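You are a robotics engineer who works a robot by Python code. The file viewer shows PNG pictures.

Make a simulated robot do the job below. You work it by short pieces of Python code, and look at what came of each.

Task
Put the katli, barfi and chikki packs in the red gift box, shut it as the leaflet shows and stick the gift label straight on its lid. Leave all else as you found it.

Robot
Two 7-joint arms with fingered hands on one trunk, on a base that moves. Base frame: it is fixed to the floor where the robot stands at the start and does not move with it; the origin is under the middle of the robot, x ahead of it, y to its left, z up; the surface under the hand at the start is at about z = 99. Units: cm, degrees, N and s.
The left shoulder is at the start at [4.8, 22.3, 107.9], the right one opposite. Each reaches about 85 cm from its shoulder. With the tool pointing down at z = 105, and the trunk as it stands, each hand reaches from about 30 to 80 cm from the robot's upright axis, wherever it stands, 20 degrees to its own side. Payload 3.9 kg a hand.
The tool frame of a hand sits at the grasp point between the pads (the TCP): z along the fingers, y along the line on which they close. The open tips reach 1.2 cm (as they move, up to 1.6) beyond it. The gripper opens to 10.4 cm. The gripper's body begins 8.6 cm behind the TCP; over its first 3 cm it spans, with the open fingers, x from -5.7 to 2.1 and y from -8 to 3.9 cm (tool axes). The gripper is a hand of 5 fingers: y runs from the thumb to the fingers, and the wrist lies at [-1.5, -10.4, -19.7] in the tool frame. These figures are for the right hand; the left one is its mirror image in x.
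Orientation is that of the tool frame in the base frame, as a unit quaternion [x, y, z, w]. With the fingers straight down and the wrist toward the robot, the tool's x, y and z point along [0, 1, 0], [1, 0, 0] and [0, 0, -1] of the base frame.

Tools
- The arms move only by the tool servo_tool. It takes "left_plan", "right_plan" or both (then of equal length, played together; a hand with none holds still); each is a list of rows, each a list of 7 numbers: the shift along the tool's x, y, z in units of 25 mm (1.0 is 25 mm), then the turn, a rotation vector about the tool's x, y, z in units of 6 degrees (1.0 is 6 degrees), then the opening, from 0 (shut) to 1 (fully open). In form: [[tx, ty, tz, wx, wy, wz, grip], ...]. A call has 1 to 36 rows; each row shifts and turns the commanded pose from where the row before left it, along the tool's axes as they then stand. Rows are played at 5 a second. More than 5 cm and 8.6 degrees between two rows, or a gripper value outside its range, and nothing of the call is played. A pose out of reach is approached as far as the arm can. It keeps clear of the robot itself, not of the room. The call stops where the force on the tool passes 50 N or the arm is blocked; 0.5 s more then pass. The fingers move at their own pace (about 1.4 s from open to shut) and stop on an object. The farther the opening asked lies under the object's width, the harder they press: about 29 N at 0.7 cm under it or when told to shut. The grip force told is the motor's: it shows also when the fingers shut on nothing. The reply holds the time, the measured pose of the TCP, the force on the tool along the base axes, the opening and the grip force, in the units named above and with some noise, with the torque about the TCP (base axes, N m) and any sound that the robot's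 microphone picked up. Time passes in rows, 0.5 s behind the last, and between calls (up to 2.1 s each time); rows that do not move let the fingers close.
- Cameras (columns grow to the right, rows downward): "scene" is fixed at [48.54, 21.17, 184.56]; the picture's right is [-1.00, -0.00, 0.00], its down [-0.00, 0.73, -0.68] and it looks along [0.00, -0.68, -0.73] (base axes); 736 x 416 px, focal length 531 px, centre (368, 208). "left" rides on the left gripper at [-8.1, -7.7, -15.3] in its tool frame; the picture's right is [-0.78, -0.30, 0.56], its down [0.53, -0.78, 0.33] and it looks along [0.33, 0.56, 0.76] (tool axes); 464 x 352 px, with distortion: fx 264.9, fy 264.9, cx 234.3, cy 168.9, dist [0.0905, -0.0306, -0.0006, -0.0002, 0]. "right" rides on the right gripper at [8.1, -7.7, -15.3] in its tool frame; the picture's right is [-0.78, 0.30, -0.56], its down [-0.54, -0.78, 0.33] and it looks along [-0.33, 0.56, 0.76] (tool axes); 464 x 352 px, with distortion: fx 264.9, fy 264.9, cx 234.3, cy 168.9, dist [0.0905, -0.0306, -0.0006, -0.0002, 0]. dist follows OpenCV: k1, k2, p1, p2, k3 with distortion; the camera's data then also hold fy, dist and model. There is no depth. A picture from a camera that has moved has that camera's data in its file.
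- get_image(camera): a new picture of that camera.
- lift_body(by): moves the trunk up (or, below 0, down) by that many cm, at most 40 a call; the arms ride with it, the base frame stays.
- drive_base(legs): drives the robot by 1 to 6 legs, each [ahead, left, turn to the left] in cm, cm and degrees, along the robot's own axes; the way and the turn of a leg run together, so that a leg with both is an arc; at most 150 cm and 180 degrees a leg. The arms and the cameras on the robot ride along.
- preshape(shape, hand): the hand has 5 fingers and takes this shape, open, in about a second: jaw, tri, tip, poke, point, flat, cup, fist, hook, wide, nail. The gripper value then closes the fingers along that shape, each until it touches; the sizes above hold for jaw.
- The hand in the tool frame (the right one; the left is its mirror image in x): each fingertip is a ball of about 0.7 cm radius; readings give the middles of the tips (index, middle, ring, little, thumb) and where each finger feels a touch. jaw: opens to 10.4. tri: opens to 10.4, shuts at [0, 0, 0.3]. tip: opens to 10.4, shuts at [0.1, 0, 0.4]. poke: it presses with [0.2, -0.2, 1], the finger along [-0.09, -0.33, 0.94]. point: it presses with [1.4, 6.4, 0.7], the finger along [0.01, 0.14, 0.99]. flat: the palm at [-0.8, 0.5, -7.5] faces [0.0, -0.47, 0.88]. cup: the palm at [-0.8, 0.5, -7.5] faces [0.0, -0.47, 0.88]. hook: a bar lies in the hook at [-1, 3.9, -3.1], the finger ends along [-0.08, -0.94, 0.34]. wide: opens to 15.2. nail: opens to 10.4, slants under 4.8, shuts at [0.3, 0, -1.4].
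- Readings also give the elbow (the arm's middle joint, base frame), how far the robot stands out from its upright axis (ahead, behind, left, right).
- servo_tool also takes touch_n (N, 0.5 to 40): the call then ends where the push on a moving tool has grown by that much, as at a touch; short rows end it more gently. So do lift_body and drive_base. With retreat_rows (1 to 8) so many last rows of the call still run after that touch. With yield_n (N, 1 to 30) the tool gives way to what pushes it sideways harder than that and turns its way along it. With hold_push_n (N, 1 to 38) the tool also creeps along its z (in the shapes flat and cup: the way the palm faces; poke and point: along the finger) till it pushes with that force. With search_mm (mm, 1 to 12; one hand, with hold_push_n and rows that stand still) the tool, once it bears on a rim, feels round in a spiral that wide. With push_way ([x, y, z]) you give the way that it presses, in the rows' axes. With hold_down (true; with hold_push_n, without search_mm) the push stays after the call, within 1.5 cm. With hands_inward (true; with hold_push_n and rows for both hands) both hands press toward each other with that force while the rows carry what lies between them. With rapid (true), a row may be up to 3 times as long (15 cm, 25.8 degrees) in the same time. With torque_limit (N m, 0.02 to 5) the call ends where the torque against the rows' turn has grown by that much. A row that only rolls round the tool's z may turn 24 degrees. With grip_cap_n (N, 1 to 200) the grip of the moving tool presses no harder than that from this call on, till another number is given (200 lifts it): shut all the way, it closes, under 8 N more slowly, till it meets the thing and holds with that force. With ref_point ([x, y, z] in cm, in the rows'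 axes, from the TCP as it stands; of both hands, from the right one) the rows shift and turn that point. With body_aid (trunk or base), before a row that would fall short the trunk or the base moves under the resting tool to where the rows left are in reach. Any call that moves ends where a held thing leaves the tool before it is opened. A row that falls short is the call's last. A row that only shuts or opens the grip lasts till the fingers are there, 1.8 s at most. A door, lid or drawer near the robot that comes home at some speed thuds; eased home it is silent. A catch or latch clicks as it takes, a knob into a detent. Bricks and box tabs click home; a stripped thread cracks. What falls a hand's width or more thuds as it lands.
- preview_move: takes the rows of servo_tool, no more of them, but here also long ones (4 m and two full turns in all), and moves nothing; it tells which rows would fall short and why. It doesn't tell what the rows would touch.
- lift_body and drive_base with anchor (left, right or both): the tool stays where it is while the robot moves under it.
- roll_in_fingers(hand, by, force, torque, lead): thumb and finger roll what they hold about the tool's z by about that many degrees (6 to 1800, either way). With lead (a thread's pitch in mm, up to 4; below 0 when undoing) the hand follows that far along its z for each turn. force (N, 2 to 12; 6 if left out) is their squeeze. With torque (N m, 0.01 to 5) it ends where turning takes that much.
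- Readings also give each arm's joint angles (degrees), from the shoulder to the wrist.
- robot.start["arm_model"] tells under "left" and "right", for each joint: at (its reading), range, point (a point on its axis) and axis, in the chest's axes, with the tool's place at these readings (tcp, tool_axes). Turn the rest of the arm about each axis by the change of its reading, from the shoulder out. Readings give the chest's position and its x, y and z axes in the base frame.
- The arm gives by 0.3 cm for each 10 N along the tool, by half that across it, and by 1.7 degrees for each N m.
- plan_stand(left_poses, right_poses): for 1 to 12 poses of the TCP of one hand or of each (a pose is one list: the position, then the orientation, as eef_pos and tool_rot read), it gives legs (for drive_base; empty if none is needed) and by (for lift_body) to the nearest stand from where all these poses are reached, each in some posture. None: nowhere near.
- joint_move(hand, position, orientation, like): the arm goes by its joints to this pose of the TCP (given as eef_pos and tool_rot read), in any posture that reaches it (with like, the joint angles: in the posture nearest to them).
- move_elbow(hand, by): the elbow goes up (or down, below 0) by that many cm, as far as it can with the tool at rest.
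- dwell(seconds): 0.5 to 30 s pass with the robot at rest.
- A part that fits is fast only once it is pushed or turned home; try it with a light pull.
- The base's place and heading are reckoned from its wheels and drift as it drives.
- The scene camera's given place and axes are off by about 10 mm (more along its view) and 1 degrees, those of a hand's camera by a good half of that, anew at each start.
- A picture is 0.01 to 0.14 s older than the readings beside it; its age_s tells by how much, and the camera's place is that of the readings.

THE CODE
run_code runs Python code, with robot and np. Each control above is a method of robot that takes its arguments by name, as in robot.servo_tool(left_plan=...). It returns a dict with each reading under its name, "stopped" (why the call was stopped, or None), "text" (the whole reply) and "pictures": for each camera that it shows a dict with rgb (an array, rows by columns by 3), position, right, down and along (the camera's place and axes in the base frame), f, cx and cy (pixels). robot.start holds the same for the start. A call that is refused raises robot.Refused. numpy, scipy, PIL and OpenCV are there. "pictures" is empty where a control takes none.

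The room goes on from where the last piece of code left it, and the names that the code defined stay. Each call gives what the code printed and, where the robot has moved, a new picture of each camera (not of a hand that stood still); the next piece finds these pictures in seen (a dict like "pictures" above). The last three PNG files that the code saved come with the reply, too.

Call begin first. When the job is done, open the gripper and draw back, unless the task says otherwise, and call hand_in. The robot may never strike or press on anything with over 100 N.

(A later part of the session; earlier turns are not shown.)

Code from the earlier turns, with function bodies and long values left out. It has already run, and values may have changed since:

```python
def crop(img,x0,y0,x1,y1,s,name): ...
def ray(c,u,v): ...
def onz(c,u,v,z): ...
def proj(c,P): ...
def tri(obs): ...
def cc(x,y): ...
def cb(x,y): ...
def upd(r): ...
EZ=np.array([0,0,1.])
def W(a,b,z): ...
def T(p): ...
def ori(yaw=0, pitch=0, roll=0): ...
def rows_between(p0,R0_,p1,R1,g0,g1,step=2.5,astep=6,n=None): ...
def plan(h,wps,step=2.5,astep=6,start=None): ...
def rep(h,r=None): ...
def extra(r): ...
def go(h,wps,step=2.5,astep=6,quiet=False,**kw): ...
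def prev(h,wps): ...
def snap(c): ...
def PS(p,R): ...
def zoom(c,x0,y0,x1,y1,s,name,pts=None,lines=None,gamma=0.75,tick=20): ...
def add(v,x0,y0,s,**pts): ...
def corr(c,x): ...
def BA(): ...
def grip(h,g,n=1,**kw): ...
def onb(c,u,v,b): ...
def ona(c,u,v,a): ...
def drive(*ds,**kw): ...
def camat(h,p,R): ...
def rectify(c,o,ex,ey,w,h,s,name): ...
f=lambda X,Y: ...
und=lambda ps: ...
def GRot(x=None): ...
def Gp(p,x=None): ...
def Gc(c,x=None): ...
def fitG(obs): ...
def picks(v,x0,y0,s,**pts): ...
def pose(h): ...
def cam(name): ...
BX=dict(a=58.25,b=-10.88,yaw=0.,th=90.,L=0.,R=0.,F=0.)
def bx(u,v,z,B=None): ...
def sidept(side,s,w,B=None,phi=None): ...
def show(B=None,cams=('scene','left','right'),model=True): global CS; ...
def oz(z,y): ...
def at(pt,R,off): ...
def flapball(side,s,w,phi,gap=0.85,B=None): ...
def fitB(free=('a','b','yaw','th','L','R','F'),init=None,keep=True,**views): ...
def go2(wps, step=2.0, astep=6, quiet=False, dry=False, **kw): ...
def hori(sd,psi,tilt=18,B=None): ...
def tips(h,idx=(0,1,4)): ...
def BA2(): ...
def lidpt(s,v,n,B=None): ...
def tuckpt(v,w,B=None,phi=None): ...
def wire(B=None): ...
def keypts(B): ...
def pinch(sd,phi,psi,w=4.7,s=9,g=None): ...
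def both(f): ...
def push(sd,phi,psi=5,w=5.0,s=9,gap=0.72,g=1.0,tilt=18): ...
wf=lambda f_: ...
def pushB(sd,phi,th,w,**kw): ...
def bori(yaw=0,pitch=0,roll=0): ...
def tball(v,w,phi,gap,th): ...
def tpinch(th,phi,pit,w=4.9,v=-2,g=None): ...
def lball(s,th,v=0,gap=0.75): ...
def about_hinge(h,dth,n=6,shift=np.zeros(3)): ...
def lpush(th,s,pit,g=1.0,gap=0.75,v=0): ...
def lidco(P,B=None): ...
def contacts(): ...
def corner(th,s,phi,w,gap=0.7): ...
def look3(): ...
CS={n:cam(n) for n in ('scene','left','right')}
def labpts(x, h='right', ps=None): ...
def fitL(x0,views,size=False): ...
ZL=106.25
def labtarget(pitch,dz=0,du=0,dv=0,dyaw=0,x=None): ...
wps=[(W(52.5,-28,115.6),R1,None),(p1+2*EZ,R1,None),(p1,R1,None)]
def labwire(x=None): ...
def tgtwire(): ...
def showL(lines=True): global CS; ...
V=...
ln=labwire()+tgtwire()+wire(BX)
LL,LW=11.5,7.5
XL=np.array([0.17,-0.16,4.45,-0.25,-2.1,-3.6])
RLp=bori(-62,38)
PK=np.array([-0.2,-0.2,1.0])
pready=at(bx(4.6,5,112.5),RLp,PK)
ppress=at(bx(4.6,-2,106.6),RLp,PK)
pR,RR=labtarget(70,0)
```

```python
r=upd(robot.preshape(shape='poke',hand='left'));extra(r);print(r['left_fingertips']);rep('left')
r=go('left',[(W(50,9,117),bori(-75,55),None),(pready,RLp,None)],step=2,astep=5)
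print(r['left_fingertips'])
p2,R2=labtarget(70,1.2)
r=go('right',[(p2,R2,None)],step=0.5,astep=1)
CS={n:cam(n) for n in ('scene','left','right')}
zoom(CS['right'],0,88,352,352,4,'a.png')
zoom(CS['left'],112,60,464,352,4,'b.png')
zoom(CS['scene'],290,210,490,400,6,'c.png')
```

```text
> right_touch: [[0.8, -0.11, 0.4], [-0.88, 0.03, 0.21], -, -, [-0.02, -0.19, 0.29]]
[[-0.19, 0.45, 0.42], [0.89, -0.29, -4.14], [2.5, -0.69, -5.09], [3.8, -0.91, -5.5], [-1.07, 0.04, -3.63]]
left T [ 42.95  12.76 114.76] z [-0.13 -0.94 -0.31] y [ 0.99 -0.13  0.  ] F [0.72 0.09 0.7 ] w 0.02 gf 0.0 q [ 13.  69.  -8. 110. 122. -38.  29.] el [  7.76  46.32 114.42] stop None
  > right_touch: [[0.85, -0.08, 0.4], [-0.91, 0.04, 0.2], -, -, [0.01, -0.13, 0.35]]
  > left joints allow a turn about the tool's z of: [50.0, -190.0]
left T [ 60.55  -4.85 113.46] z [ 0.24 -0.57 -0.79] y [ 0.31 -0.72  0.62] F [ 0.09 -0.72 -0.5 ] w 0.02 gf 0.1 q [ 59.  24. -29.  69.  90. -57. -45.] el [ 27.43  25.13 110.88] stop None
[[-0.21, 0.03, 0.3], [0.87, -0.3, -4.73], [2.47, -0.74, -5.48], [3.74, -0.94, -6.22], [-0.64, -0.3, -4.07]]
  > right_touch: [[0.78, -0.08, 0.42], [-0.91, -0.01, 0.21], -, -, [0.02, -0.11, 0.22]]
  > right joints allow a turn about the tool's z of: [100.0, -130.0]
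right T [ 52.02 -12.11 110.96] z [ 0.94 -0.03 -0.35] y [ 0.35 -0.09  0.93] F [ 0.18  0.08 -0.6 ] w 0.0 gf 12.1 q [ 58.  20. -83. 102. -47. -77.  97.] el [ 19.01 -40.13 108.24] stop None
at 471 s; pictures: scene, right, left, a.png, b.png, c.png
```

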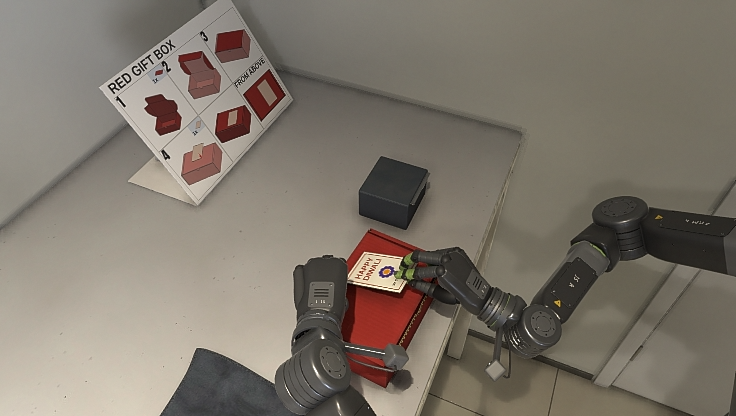

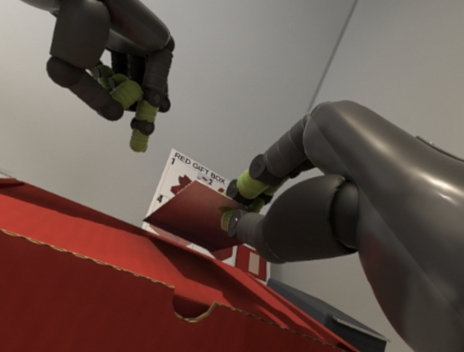

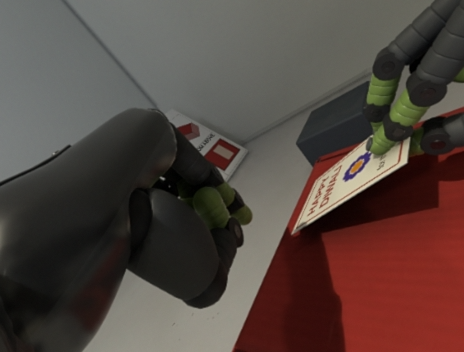

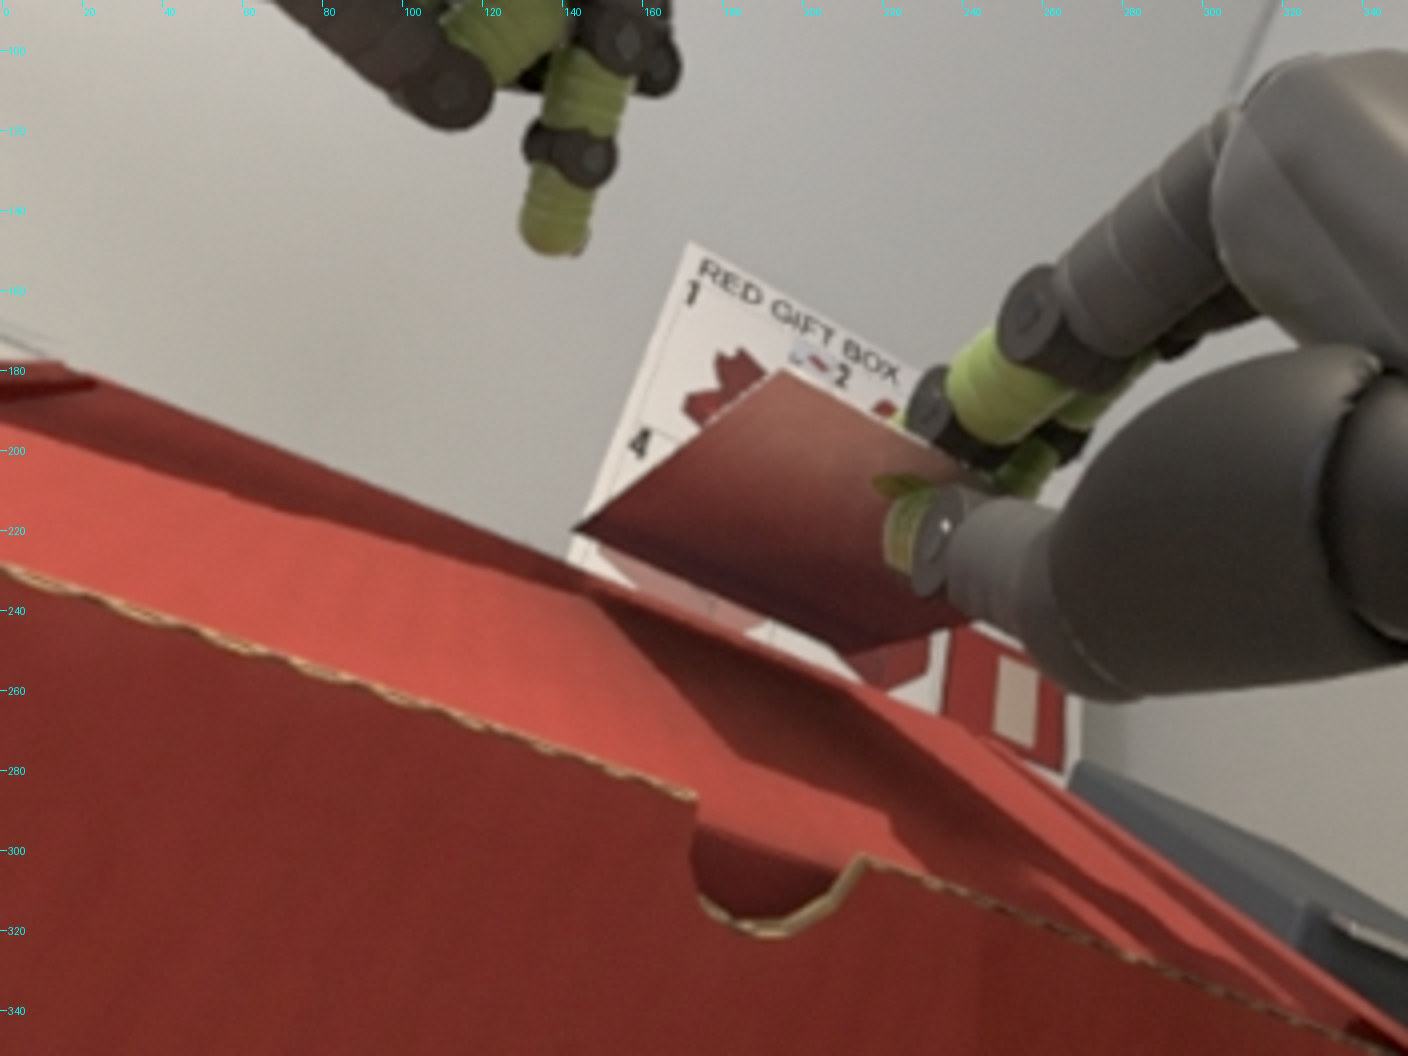

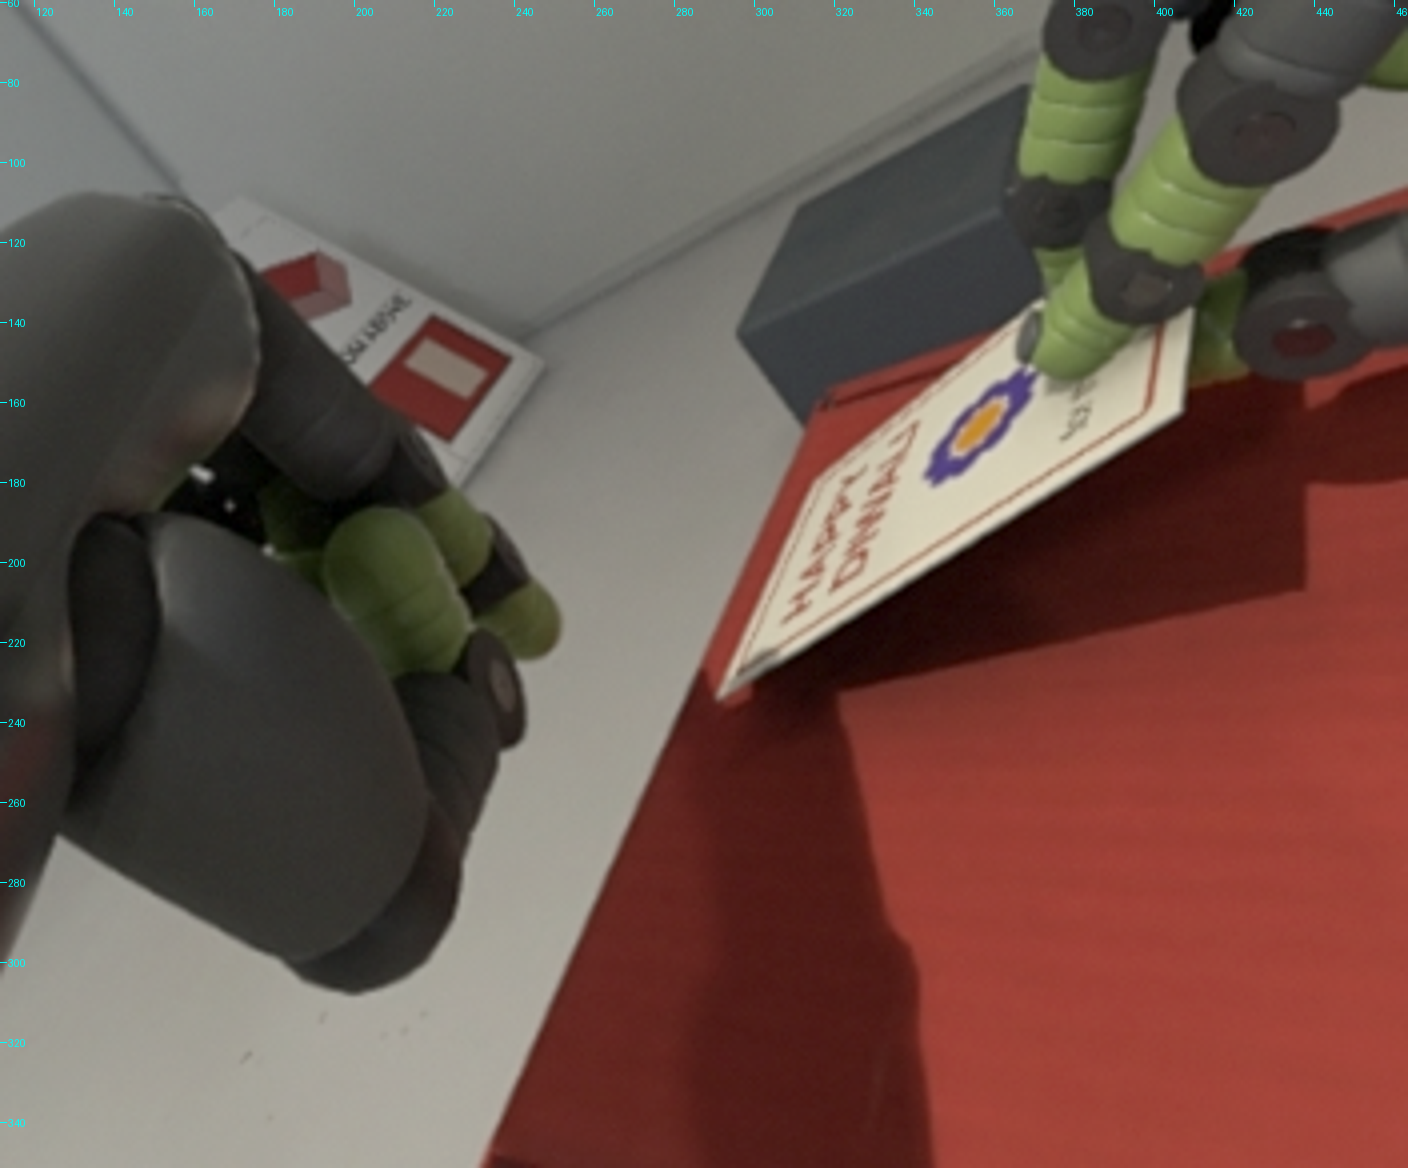

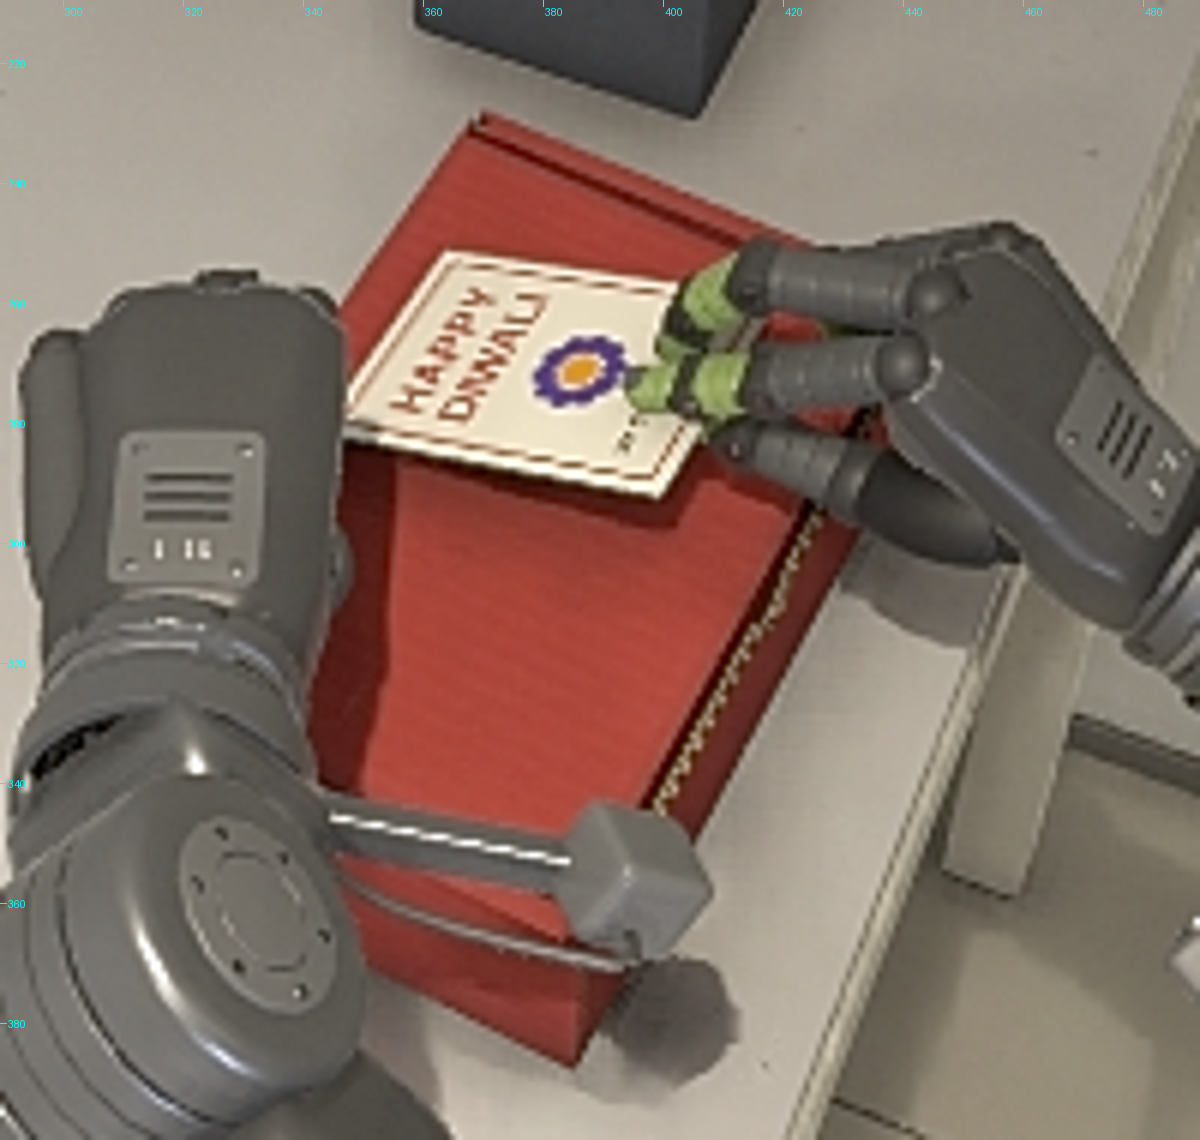

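```python
V=[('right',(0,88,4),dict(NL=(782,368),FL=(571,528),FR=(850,656))),
   ('left',(112,60,4),dict(FL=(716,699),NL=(1186,411),FR=(815,480))),
   ('scene',(290,210,6),dict(FR=(447,250),NL=(662,498)))]
X2=fitL(XL,V,True)
X3=fitL(XL,V)
def tobox(p):
    t=T(p);c,s=np.cos(np.radians(BX['yaw'])),np.sin(np.radians(BX['yaw']));da,db=t[0]-BX['a'],t[1]-BX['b']
    return np.array([c*da+s*db,-s*da+c*db,t[2]])
for n,v in labpts(X2).items(): print(n,np.round(tobox(v),2))
# box back edge as the left camera sees it
for X,Y in ((812,427),(700,672),(590,922),(482,1160)):
    print('back edge',np.round(tobox(onz(CS['left'],112+X/4-.5,60+Y/4-.5,106.3)),2))
for X,Y in ((468,124),(400,220),(345,298)):
    print('back edge scene',np.round(tobox(onz(CS['scene'],290+X/6-.5,210+Y/6-.5,106.3)),2))
for X,Y in ((0,568),(300,668),(690,796),(870,858),(1150,960)):
    print('front edge right',np.round(tobox(onz(CS['right'],0+X/4-.5,88+Y/4-.5,106.4)),2))
```

```text
[ 0.08 -0.08  4.42  0.29 -2.1  -2.64 11.47  7.61] res [1.5 0.7 0.6 0.8 1.8 0.9 0.4 0.6]
   FL [ 61.78  -8.78 107.37]
   FR [ 61.15 -16.36 107.22]
   NL [ 51.1   -7.97 111.47]
   NR [ 50.47 -15.55 111.32]
   C [ 56.13 -12.16 109.35]
[ 0.12 -0.08  4.41  0.26 -2.44 -2.62] res [1.4 1.2 0.6 0.4 1.9 1.1 0.3 0.5]
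   FL [ 61.8   -8.84 107.36]
   FR [ 61.14 -16.31 107.23]
   NL [ 51.1   -7.96 111.47]
   NR [ 50.44 -15.43 111.34]
   C [ 56.12 -12.13 109.35]
FL [  5.96   1.75 107.37]
FR [  5.91  -5.85 107.22]
NL [ -4.75   1.74 111.47]
NR [ -4.8   -5.87 111.32]
C [  0.58  -2.06 109.35]
back edge [  8.11 -10.49 106.3 ]
back edge [  8.13  -0.43 106.3 ]
back edge [  8.12   6.35 106.3 ]
back edge [  8.23  10.88 106.3 ]
back edge scene [  8.03 -11.18 106.3 ]
back edge scene [  8.03  -6.76 106.3 ]
back edge scene [  8.02  -3.34 106.3 ]
front edge right [ -8.03   7.85 106.4 ]
front edge right [ -8.07   5.42 106.4 ]
front edge right [ -7.9    1.33 106.4 ]
front edge right [ -7.77  -1.09 106.4 ]
front edge right [ -7.57  -5.66 106.4 ]
at 471 s; pictures: none, as the robot has not moved
```

```python
XL=np.array([0.1,-0.08,4.42,0.28,-2.2,-2.7])
f=lambda n,a,b,s,X,Y:(CS[n],a+X/s-.5,b+Y/s-.5)
pj,e=tri([f('right',0,88,4,955,545),f('left',112,60,4,1305,305),f('scene',290,210,6,735,440)]);print('thumb joint',np.round(tobox(pj),2),e)
pj,e=tri([f('right',0,88,4,1110,575),f('scene',290,210,6,850,485)]);print('thumb joint2',np.round(tobox(pj),2),e)
print('tips',[np.round(tobox(t),2) for t in tips('right')])
p3,R3=labtarget(69.5,0.35,du=0.05)
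r=go('right',[(p3,R3,None)],step=0.3,astep=1,touch_n=2.0)
for n,v in labpts(XL).items(): print(n,np.round(tobox(v),2))
CS={n:cam(n) for n in ('scene','left','right')}
zoom(CS['right'],80,140,352,330,5,'a.png')
zoom(CS['left'],260,100,464,280,6,'b.png')
zoom(CS['scene'],330,230,470,330,8,'c.png')
```

```text
thumb joint [ -5.56  -1.65 110.35] [0.18 0.26 0.1 ]
thumb joint2 [ -8.95  -1.78 110.46] [0.13 0.13]
tips [array([ -3.04,  -1.54, 111.26]), array([ -3.15,  -3.2 , 111.12]), array([ -3.43,  -2.29, 110.29])]
  > right_touch: [[0.79, -0.08, 0.35], [-0.91, 0.03, 0.2], -, -, [-0.04, -0.07, 0.3]]
  > right joints allow a turn about the tool's z of: [100.0, -130.0]
right T [ 51.8  -12.16 110.45] z [ 0.94 -0.03 -0.34] y [ 0.34 -0.07  0.94] F [-0.52  0.21 -0.3 ] w 0.0 gf 12.8 q [ 57.  20. -84. 102. -49. -77.  97.] el [ 18.78 -40.33 108.23] stop None
FL [  5.77   1.63 106.83]
FR [  5.78  -5.87 106.87]
NL [ -5.01   1.64 110.85]
NR [ -5.    -5.86 110.89]
C [  0.39  -2.11 108.86]
at 472 s; pictures: scene, right, a.png, b.png, c.png
```

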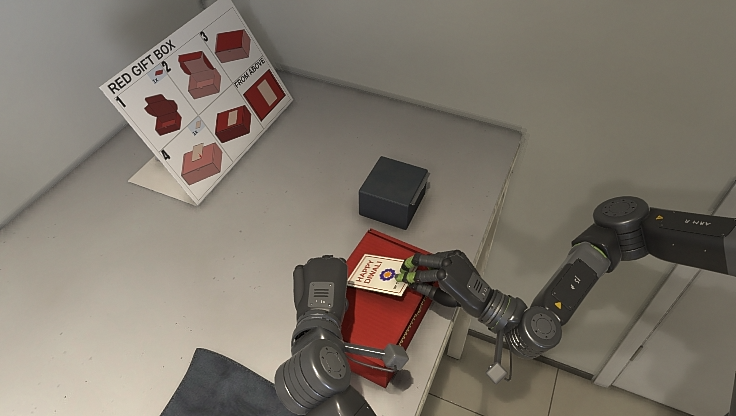

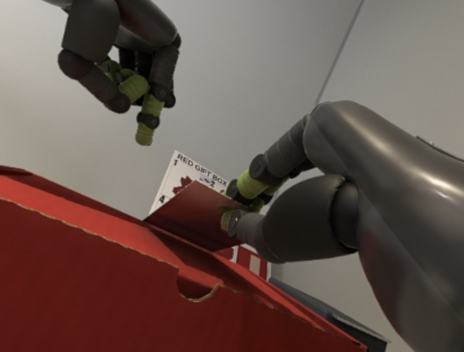

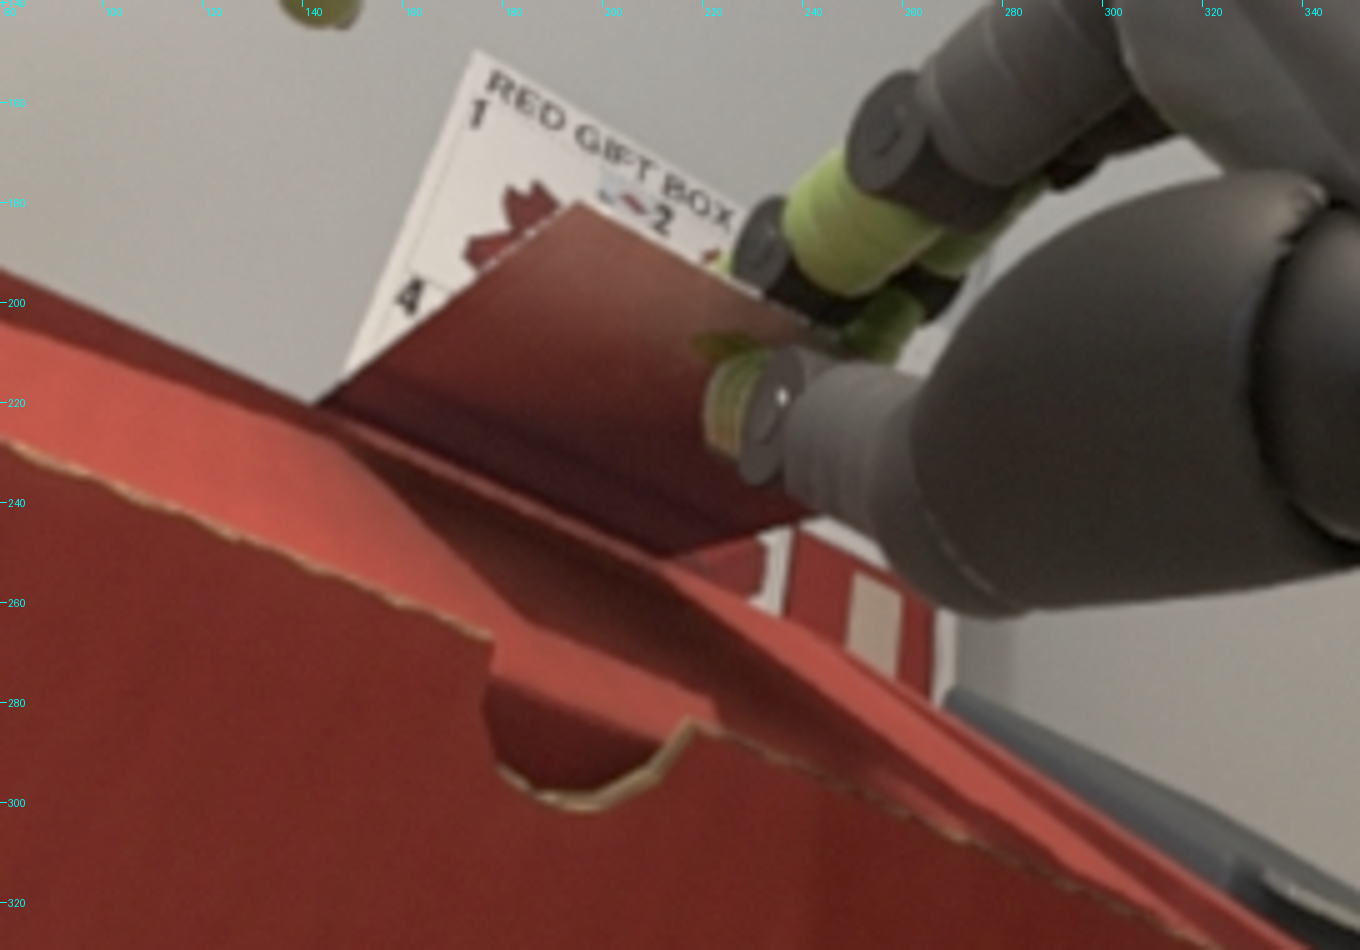

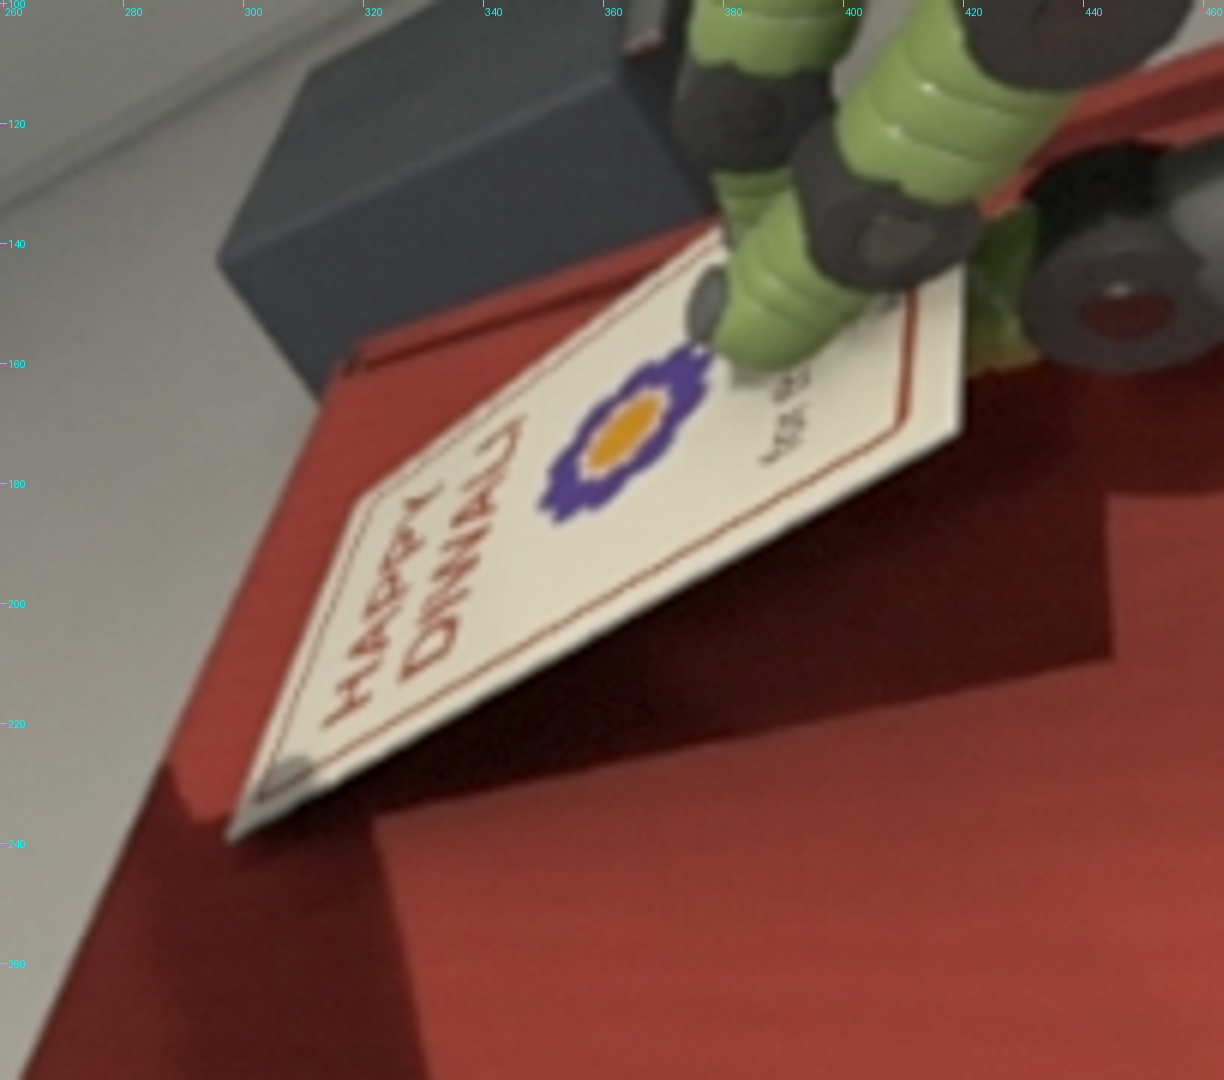

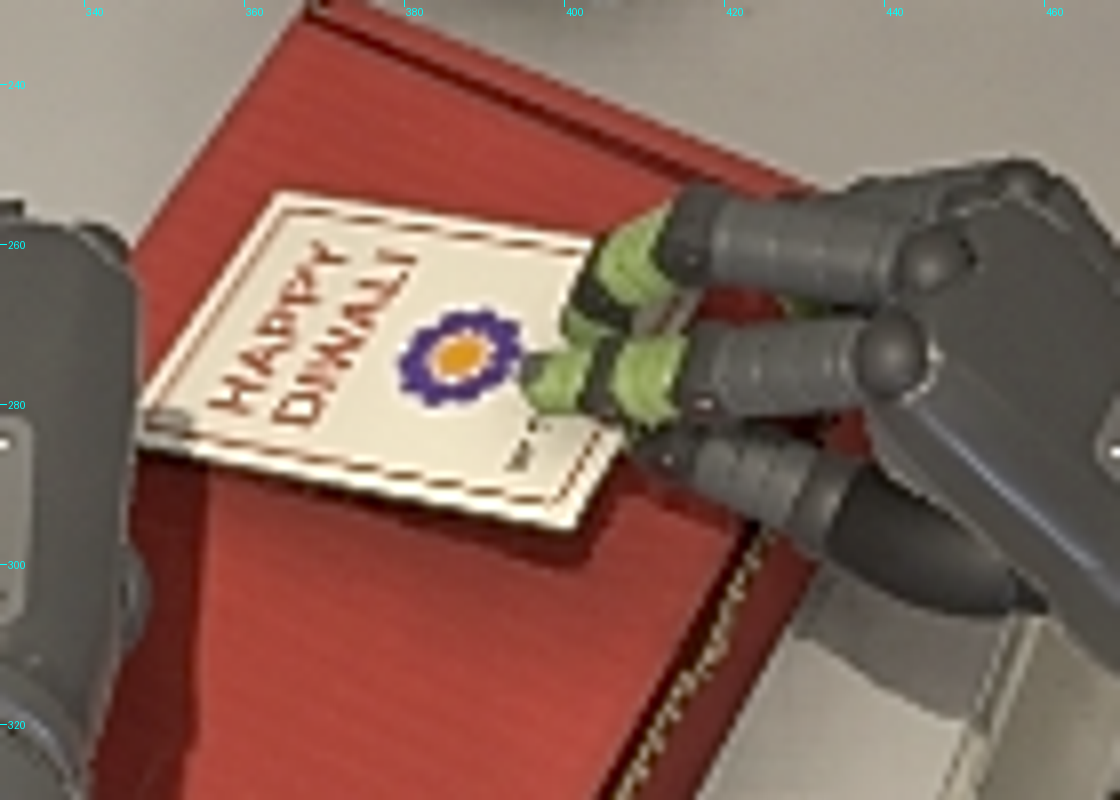

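```python
p4,R4=labtarget(75,0.5,du=0.05,dv=0.05)
r=go('right',[(p4,R4,None)],step=0.3,astep=1,touch_n=2.0)
for n,v in labpts(XL).items(): print(n,np.round(tobox(v),2))
p4,R4=labtarget(75,0.25,du=0.05,dv=0.05)
r=go('right',[(p4,R4,None)],step=0.2,astep=1,touch_n=2.0)
for n,v in labpts(XL).items(): print(n,np.round(tobox(v),2))
def look4():
    global CS
    CS={n:cam(n) for n in ('scene','left','right')}
    zoom(CS['right'],80,140,352,330,5,'a.png')
    zoom(CS['left'],260,100,464,280,6,'b.png')
    zoom(CS['scene'],330,230,470,330,8,'c.png')
look4()
```

```text
> right_touch: [[0.86, -0.17, 0.38], [-0.86, 0.0, 0.23], -, -, [-0.08, -0.15, 0.3]]
  > right joints allow a turn about the tool's z of: [110.0, -140.0]
right T [ 51.42 -11.68 109.43] z [ 0.97 -0.03 -0.25] y [ 0.24 -0.06  0.97] F [ 0.34 -0.29 -0.7 ] w 0.0 gf 11.7 q [ 56.  20. -87.  98. -58. -78. 103.] el [ 18.62 -39.86 107.42] stop None
FL [  5.67   2.1  106.83]
FR [  5.68  -5.4  106.83]
NL [ -5.46   2.09 109.71]
NR [ -5.45  -5.41 109.72]
C [  0.11  -1.65 108.27]
  > right_touch: [[0.79, -0.19, 0.4], [-0.93, 0.03, 0.2], -, -, [0.04, -0.17, 0.31]]
  > right joints allow a turn about the tool's z of: [110.0, -140.0]
right T [ 51.54 -12.03 109.14] z [ 0.97 -0.04 -0.26] y [ 0.25 -0.07  0.96] F [ 0.06 -0.41 -0.4 ] w 0.0 gf 12.5 q [ 56.  20. -87.  98. -57. -78. 103.] el [ 18.35 -40.39 107.34] stop None
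FL [  5.79   1.76 106.43]
FR [  5.79  -5.74 106.41]
NL [ -5.3    1.75 109.46]
NR [ -5.31  -5.75 109.43]
C [  0.24  -1.99 107.93]
at 475 s; pictures: scene, right, a.png, b.png, c.png
```

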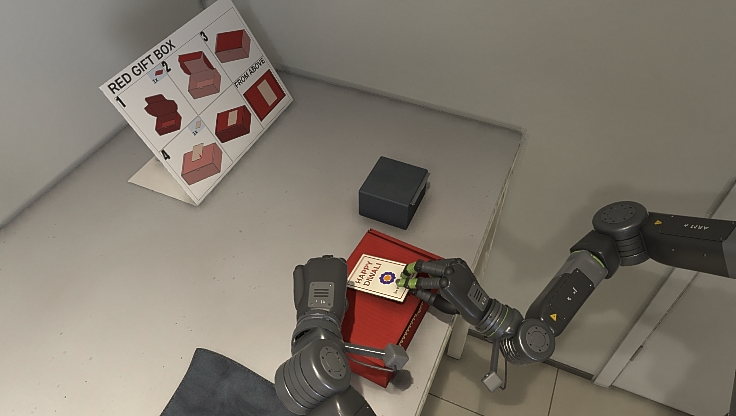

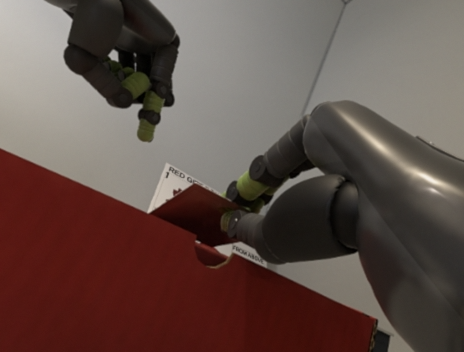

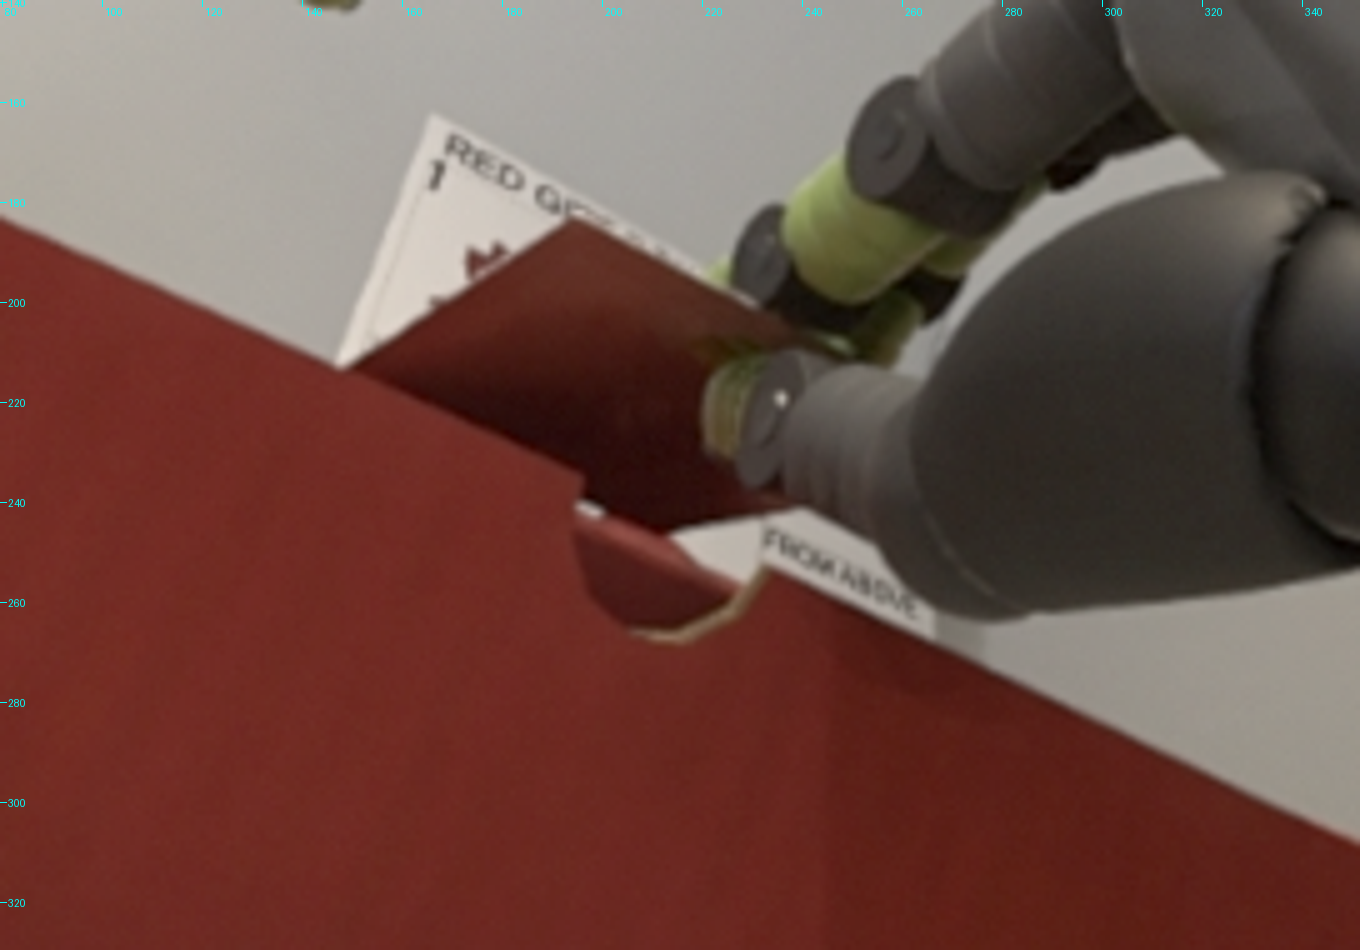

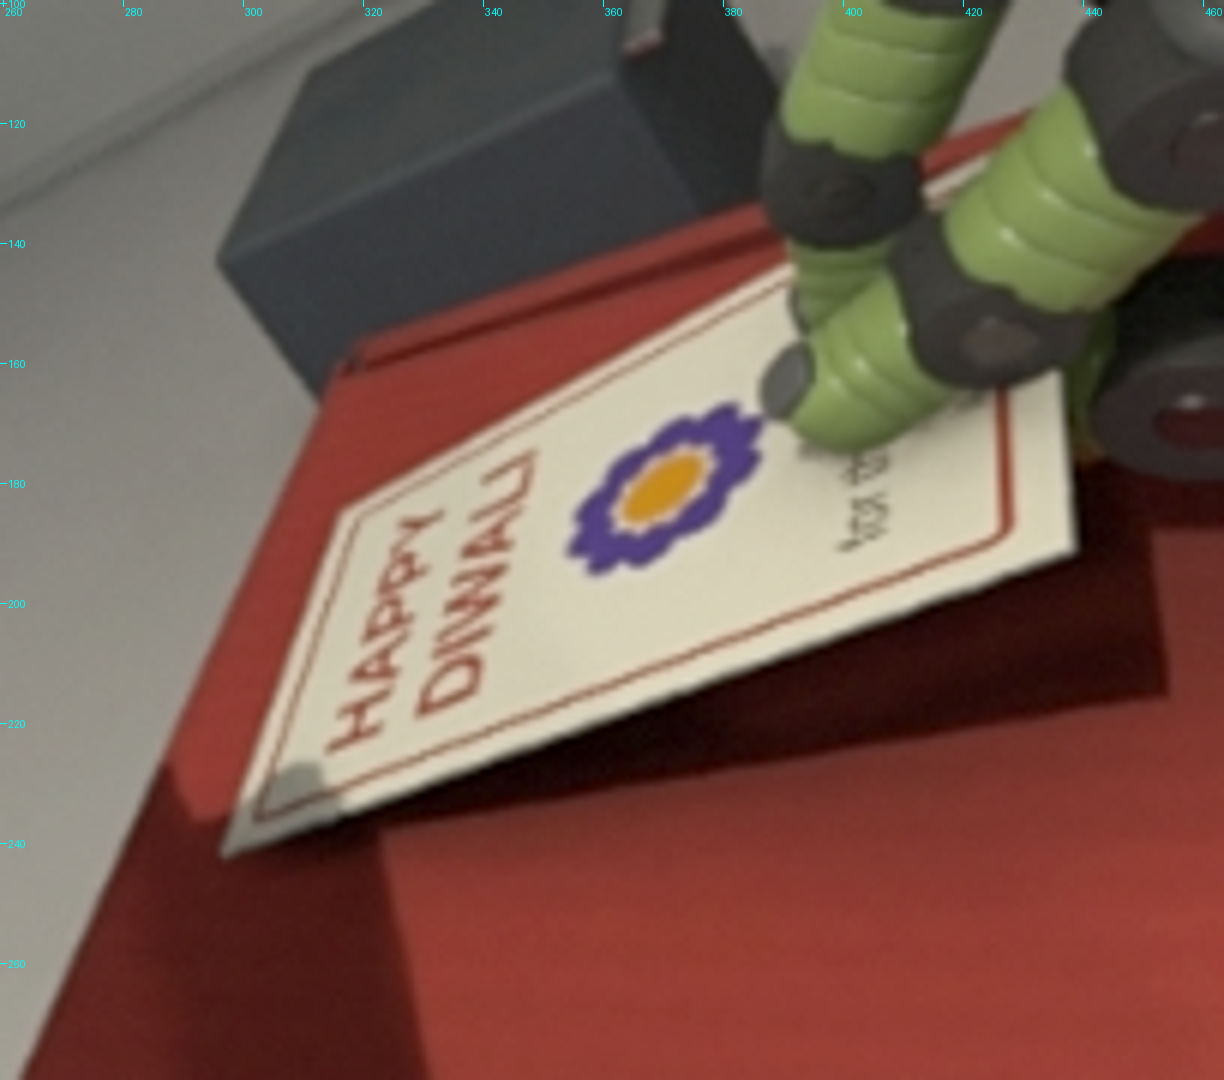

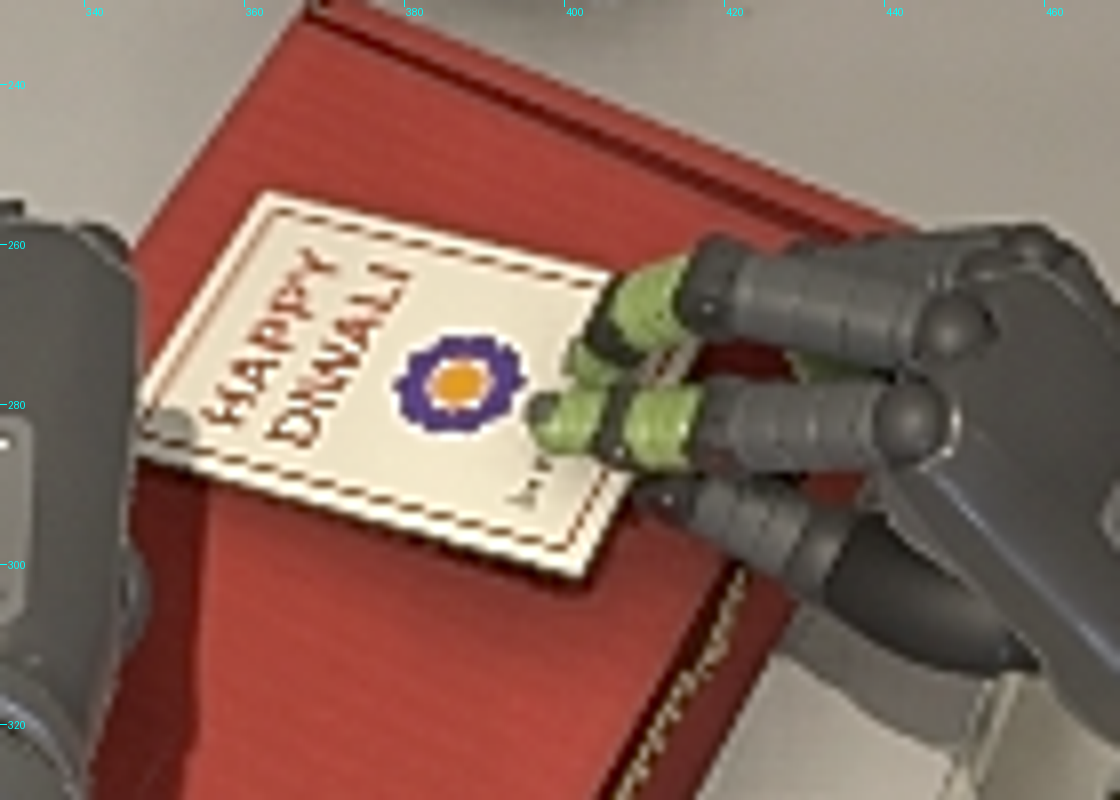

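```python
V=[('right',(80,140,5),dict(NL=(574,216),FR=(668,533))),
   ('left',(260,100,6),dict(FL=(221,856),NL=(1078,552),FR=(340,513))),
   ('scene',(330,230,8),dict(FR=(263,190),NL=(583,579)))]
X2=fitL(XL,V,True)
for n,v in labpts(X2).items(): print(n,np.round(tobox(v),2))
f=lambda n,a,b,s,X,Y:(CS[n],a+X/s-.5,b+Y/s-.5)
pj,e=tri([f('right',80,140,5,668,533),f('left',260,100,6,340,513),f('scene',330,230,8,263,190)]);print('FR',np.round(tobox(pj),2),e)
pj,e=tri([f('right',80,140,5,574,216),f('left',260,100,6,1078,552),f('scene',330,230,8,583,579)]);print('NL',np.round(tobox(pj),2),e)
for z in (106.3,106.6): print('FL',np.round(tobox(onz(*f('left',260,100,6,221,856),z)),2))
```

```text
[ 0.12  0.01  4.56 -1.42 -1.93 -5.24 11.51  7.43] res [1.5 0.3 0.  1.9 0.1 0.6 1.1]
   FL [ 61.76  -8.77 106.49]
   FR [ 61.3  -16.17 106.78]
   NL [ 50.6   -7.97 109.18]
   NR [ 50.14 -15.38 109.47]
   C [ 55.95 -12.07 107.98]
FL [  5.94   1.76 106.49]
FR [  6.05  -5.66 106.78]
NL [ -5.25   1.71 109.18]
NR [ -5.14  -5.72 109.47]
C [  0.4   -1.98 107.98]
FR [  6.04  -5.63 106.77] [0.06 0.03 0.08]
NL [ -5.33   1.75 109.18] [0.09 0.14 0.09]
FL [  6.15   1.57 106.3 ]
FL [  5.83   1.86 106.6 ]
at 475 s; pictures: none, as the robot has not moved
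```

```python
p,R=pose('right')
eu=bx(1,0,0)-bx(0,0,0);ev=bx(0,1,0)-bx(0,0,0)
r=go('right',[(p-0.25*EZ-0.1*eu,R,None)],step=0.15,astep=1,touch_n=2.5)
tipc=np.array([-0.2,0.03,0.3])
pa=at(bx(4.7,1,111.0),RLp,tipc); pb=at(bx(4.7,-2,109.0),RLp,tipc)
r=go('left',[(pa,RLp,None),(pb,RLp,None)],step=1.2,astep=3,touch_n=3)
print([np.round(tobox(t),2) for t in tips('left',(0,1,4))])
CS={n:cam(n) for n in ('scene','left','right')}
zoom(CS['right'],80,100,352,300,5,'a.png')
zoom(CS['left'],160,60,464,330,4,'b.png')
zoom(CS['scene'],310,210,470,330,7,'c.png')
```

```text
> right_touch: [[0.76, -0.19, 0.35], [-0.99, -0.08, 0.16], -, -, [-0.01, -0.14, 0.32]]
  > right joints allow a turn about the tool's z of: [110.0, -140.0]
right T [ 51.49 -12.08 108.93] z [ 0.97 -0.04 -0.26] y [ 0.25 -0.07  0.96] F [-0.18 -0.08  0.  ] w 0.0 gf 11.8 q [ 56.  20. -87.  98. -57. -78. 104.] el [ 18.31 -40.17 107.12] stop None
  > right_touch: [[0.82, -0.29, 0.37], [-0.86, -0.13, 0.2], -, -, [0.0, -0.2, 0.29]]
  > left joints allow a turn about the tool's z of: [50.0, -170.0]
left T [ 60.54 -12.18 109.12] z [ 0.25 -0.56 -0.79] y [ 0.32 -0.72  0.62] F [-0.64  0.49  0.2 ] w 0.02 gf 0.1 q [ 57.  16. -32.  66.  85. -50. -45.] el [ 27.3   21.06 108.7 ] stop None
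[array([  4.9 ,  -2.02, 108.9 ]), array([  4.24,   1.45, 112.66]), array([  3.11,   0.37, 112.14])]
at 480 s; pictures: scene, left, a.png, b.png, c.png
```

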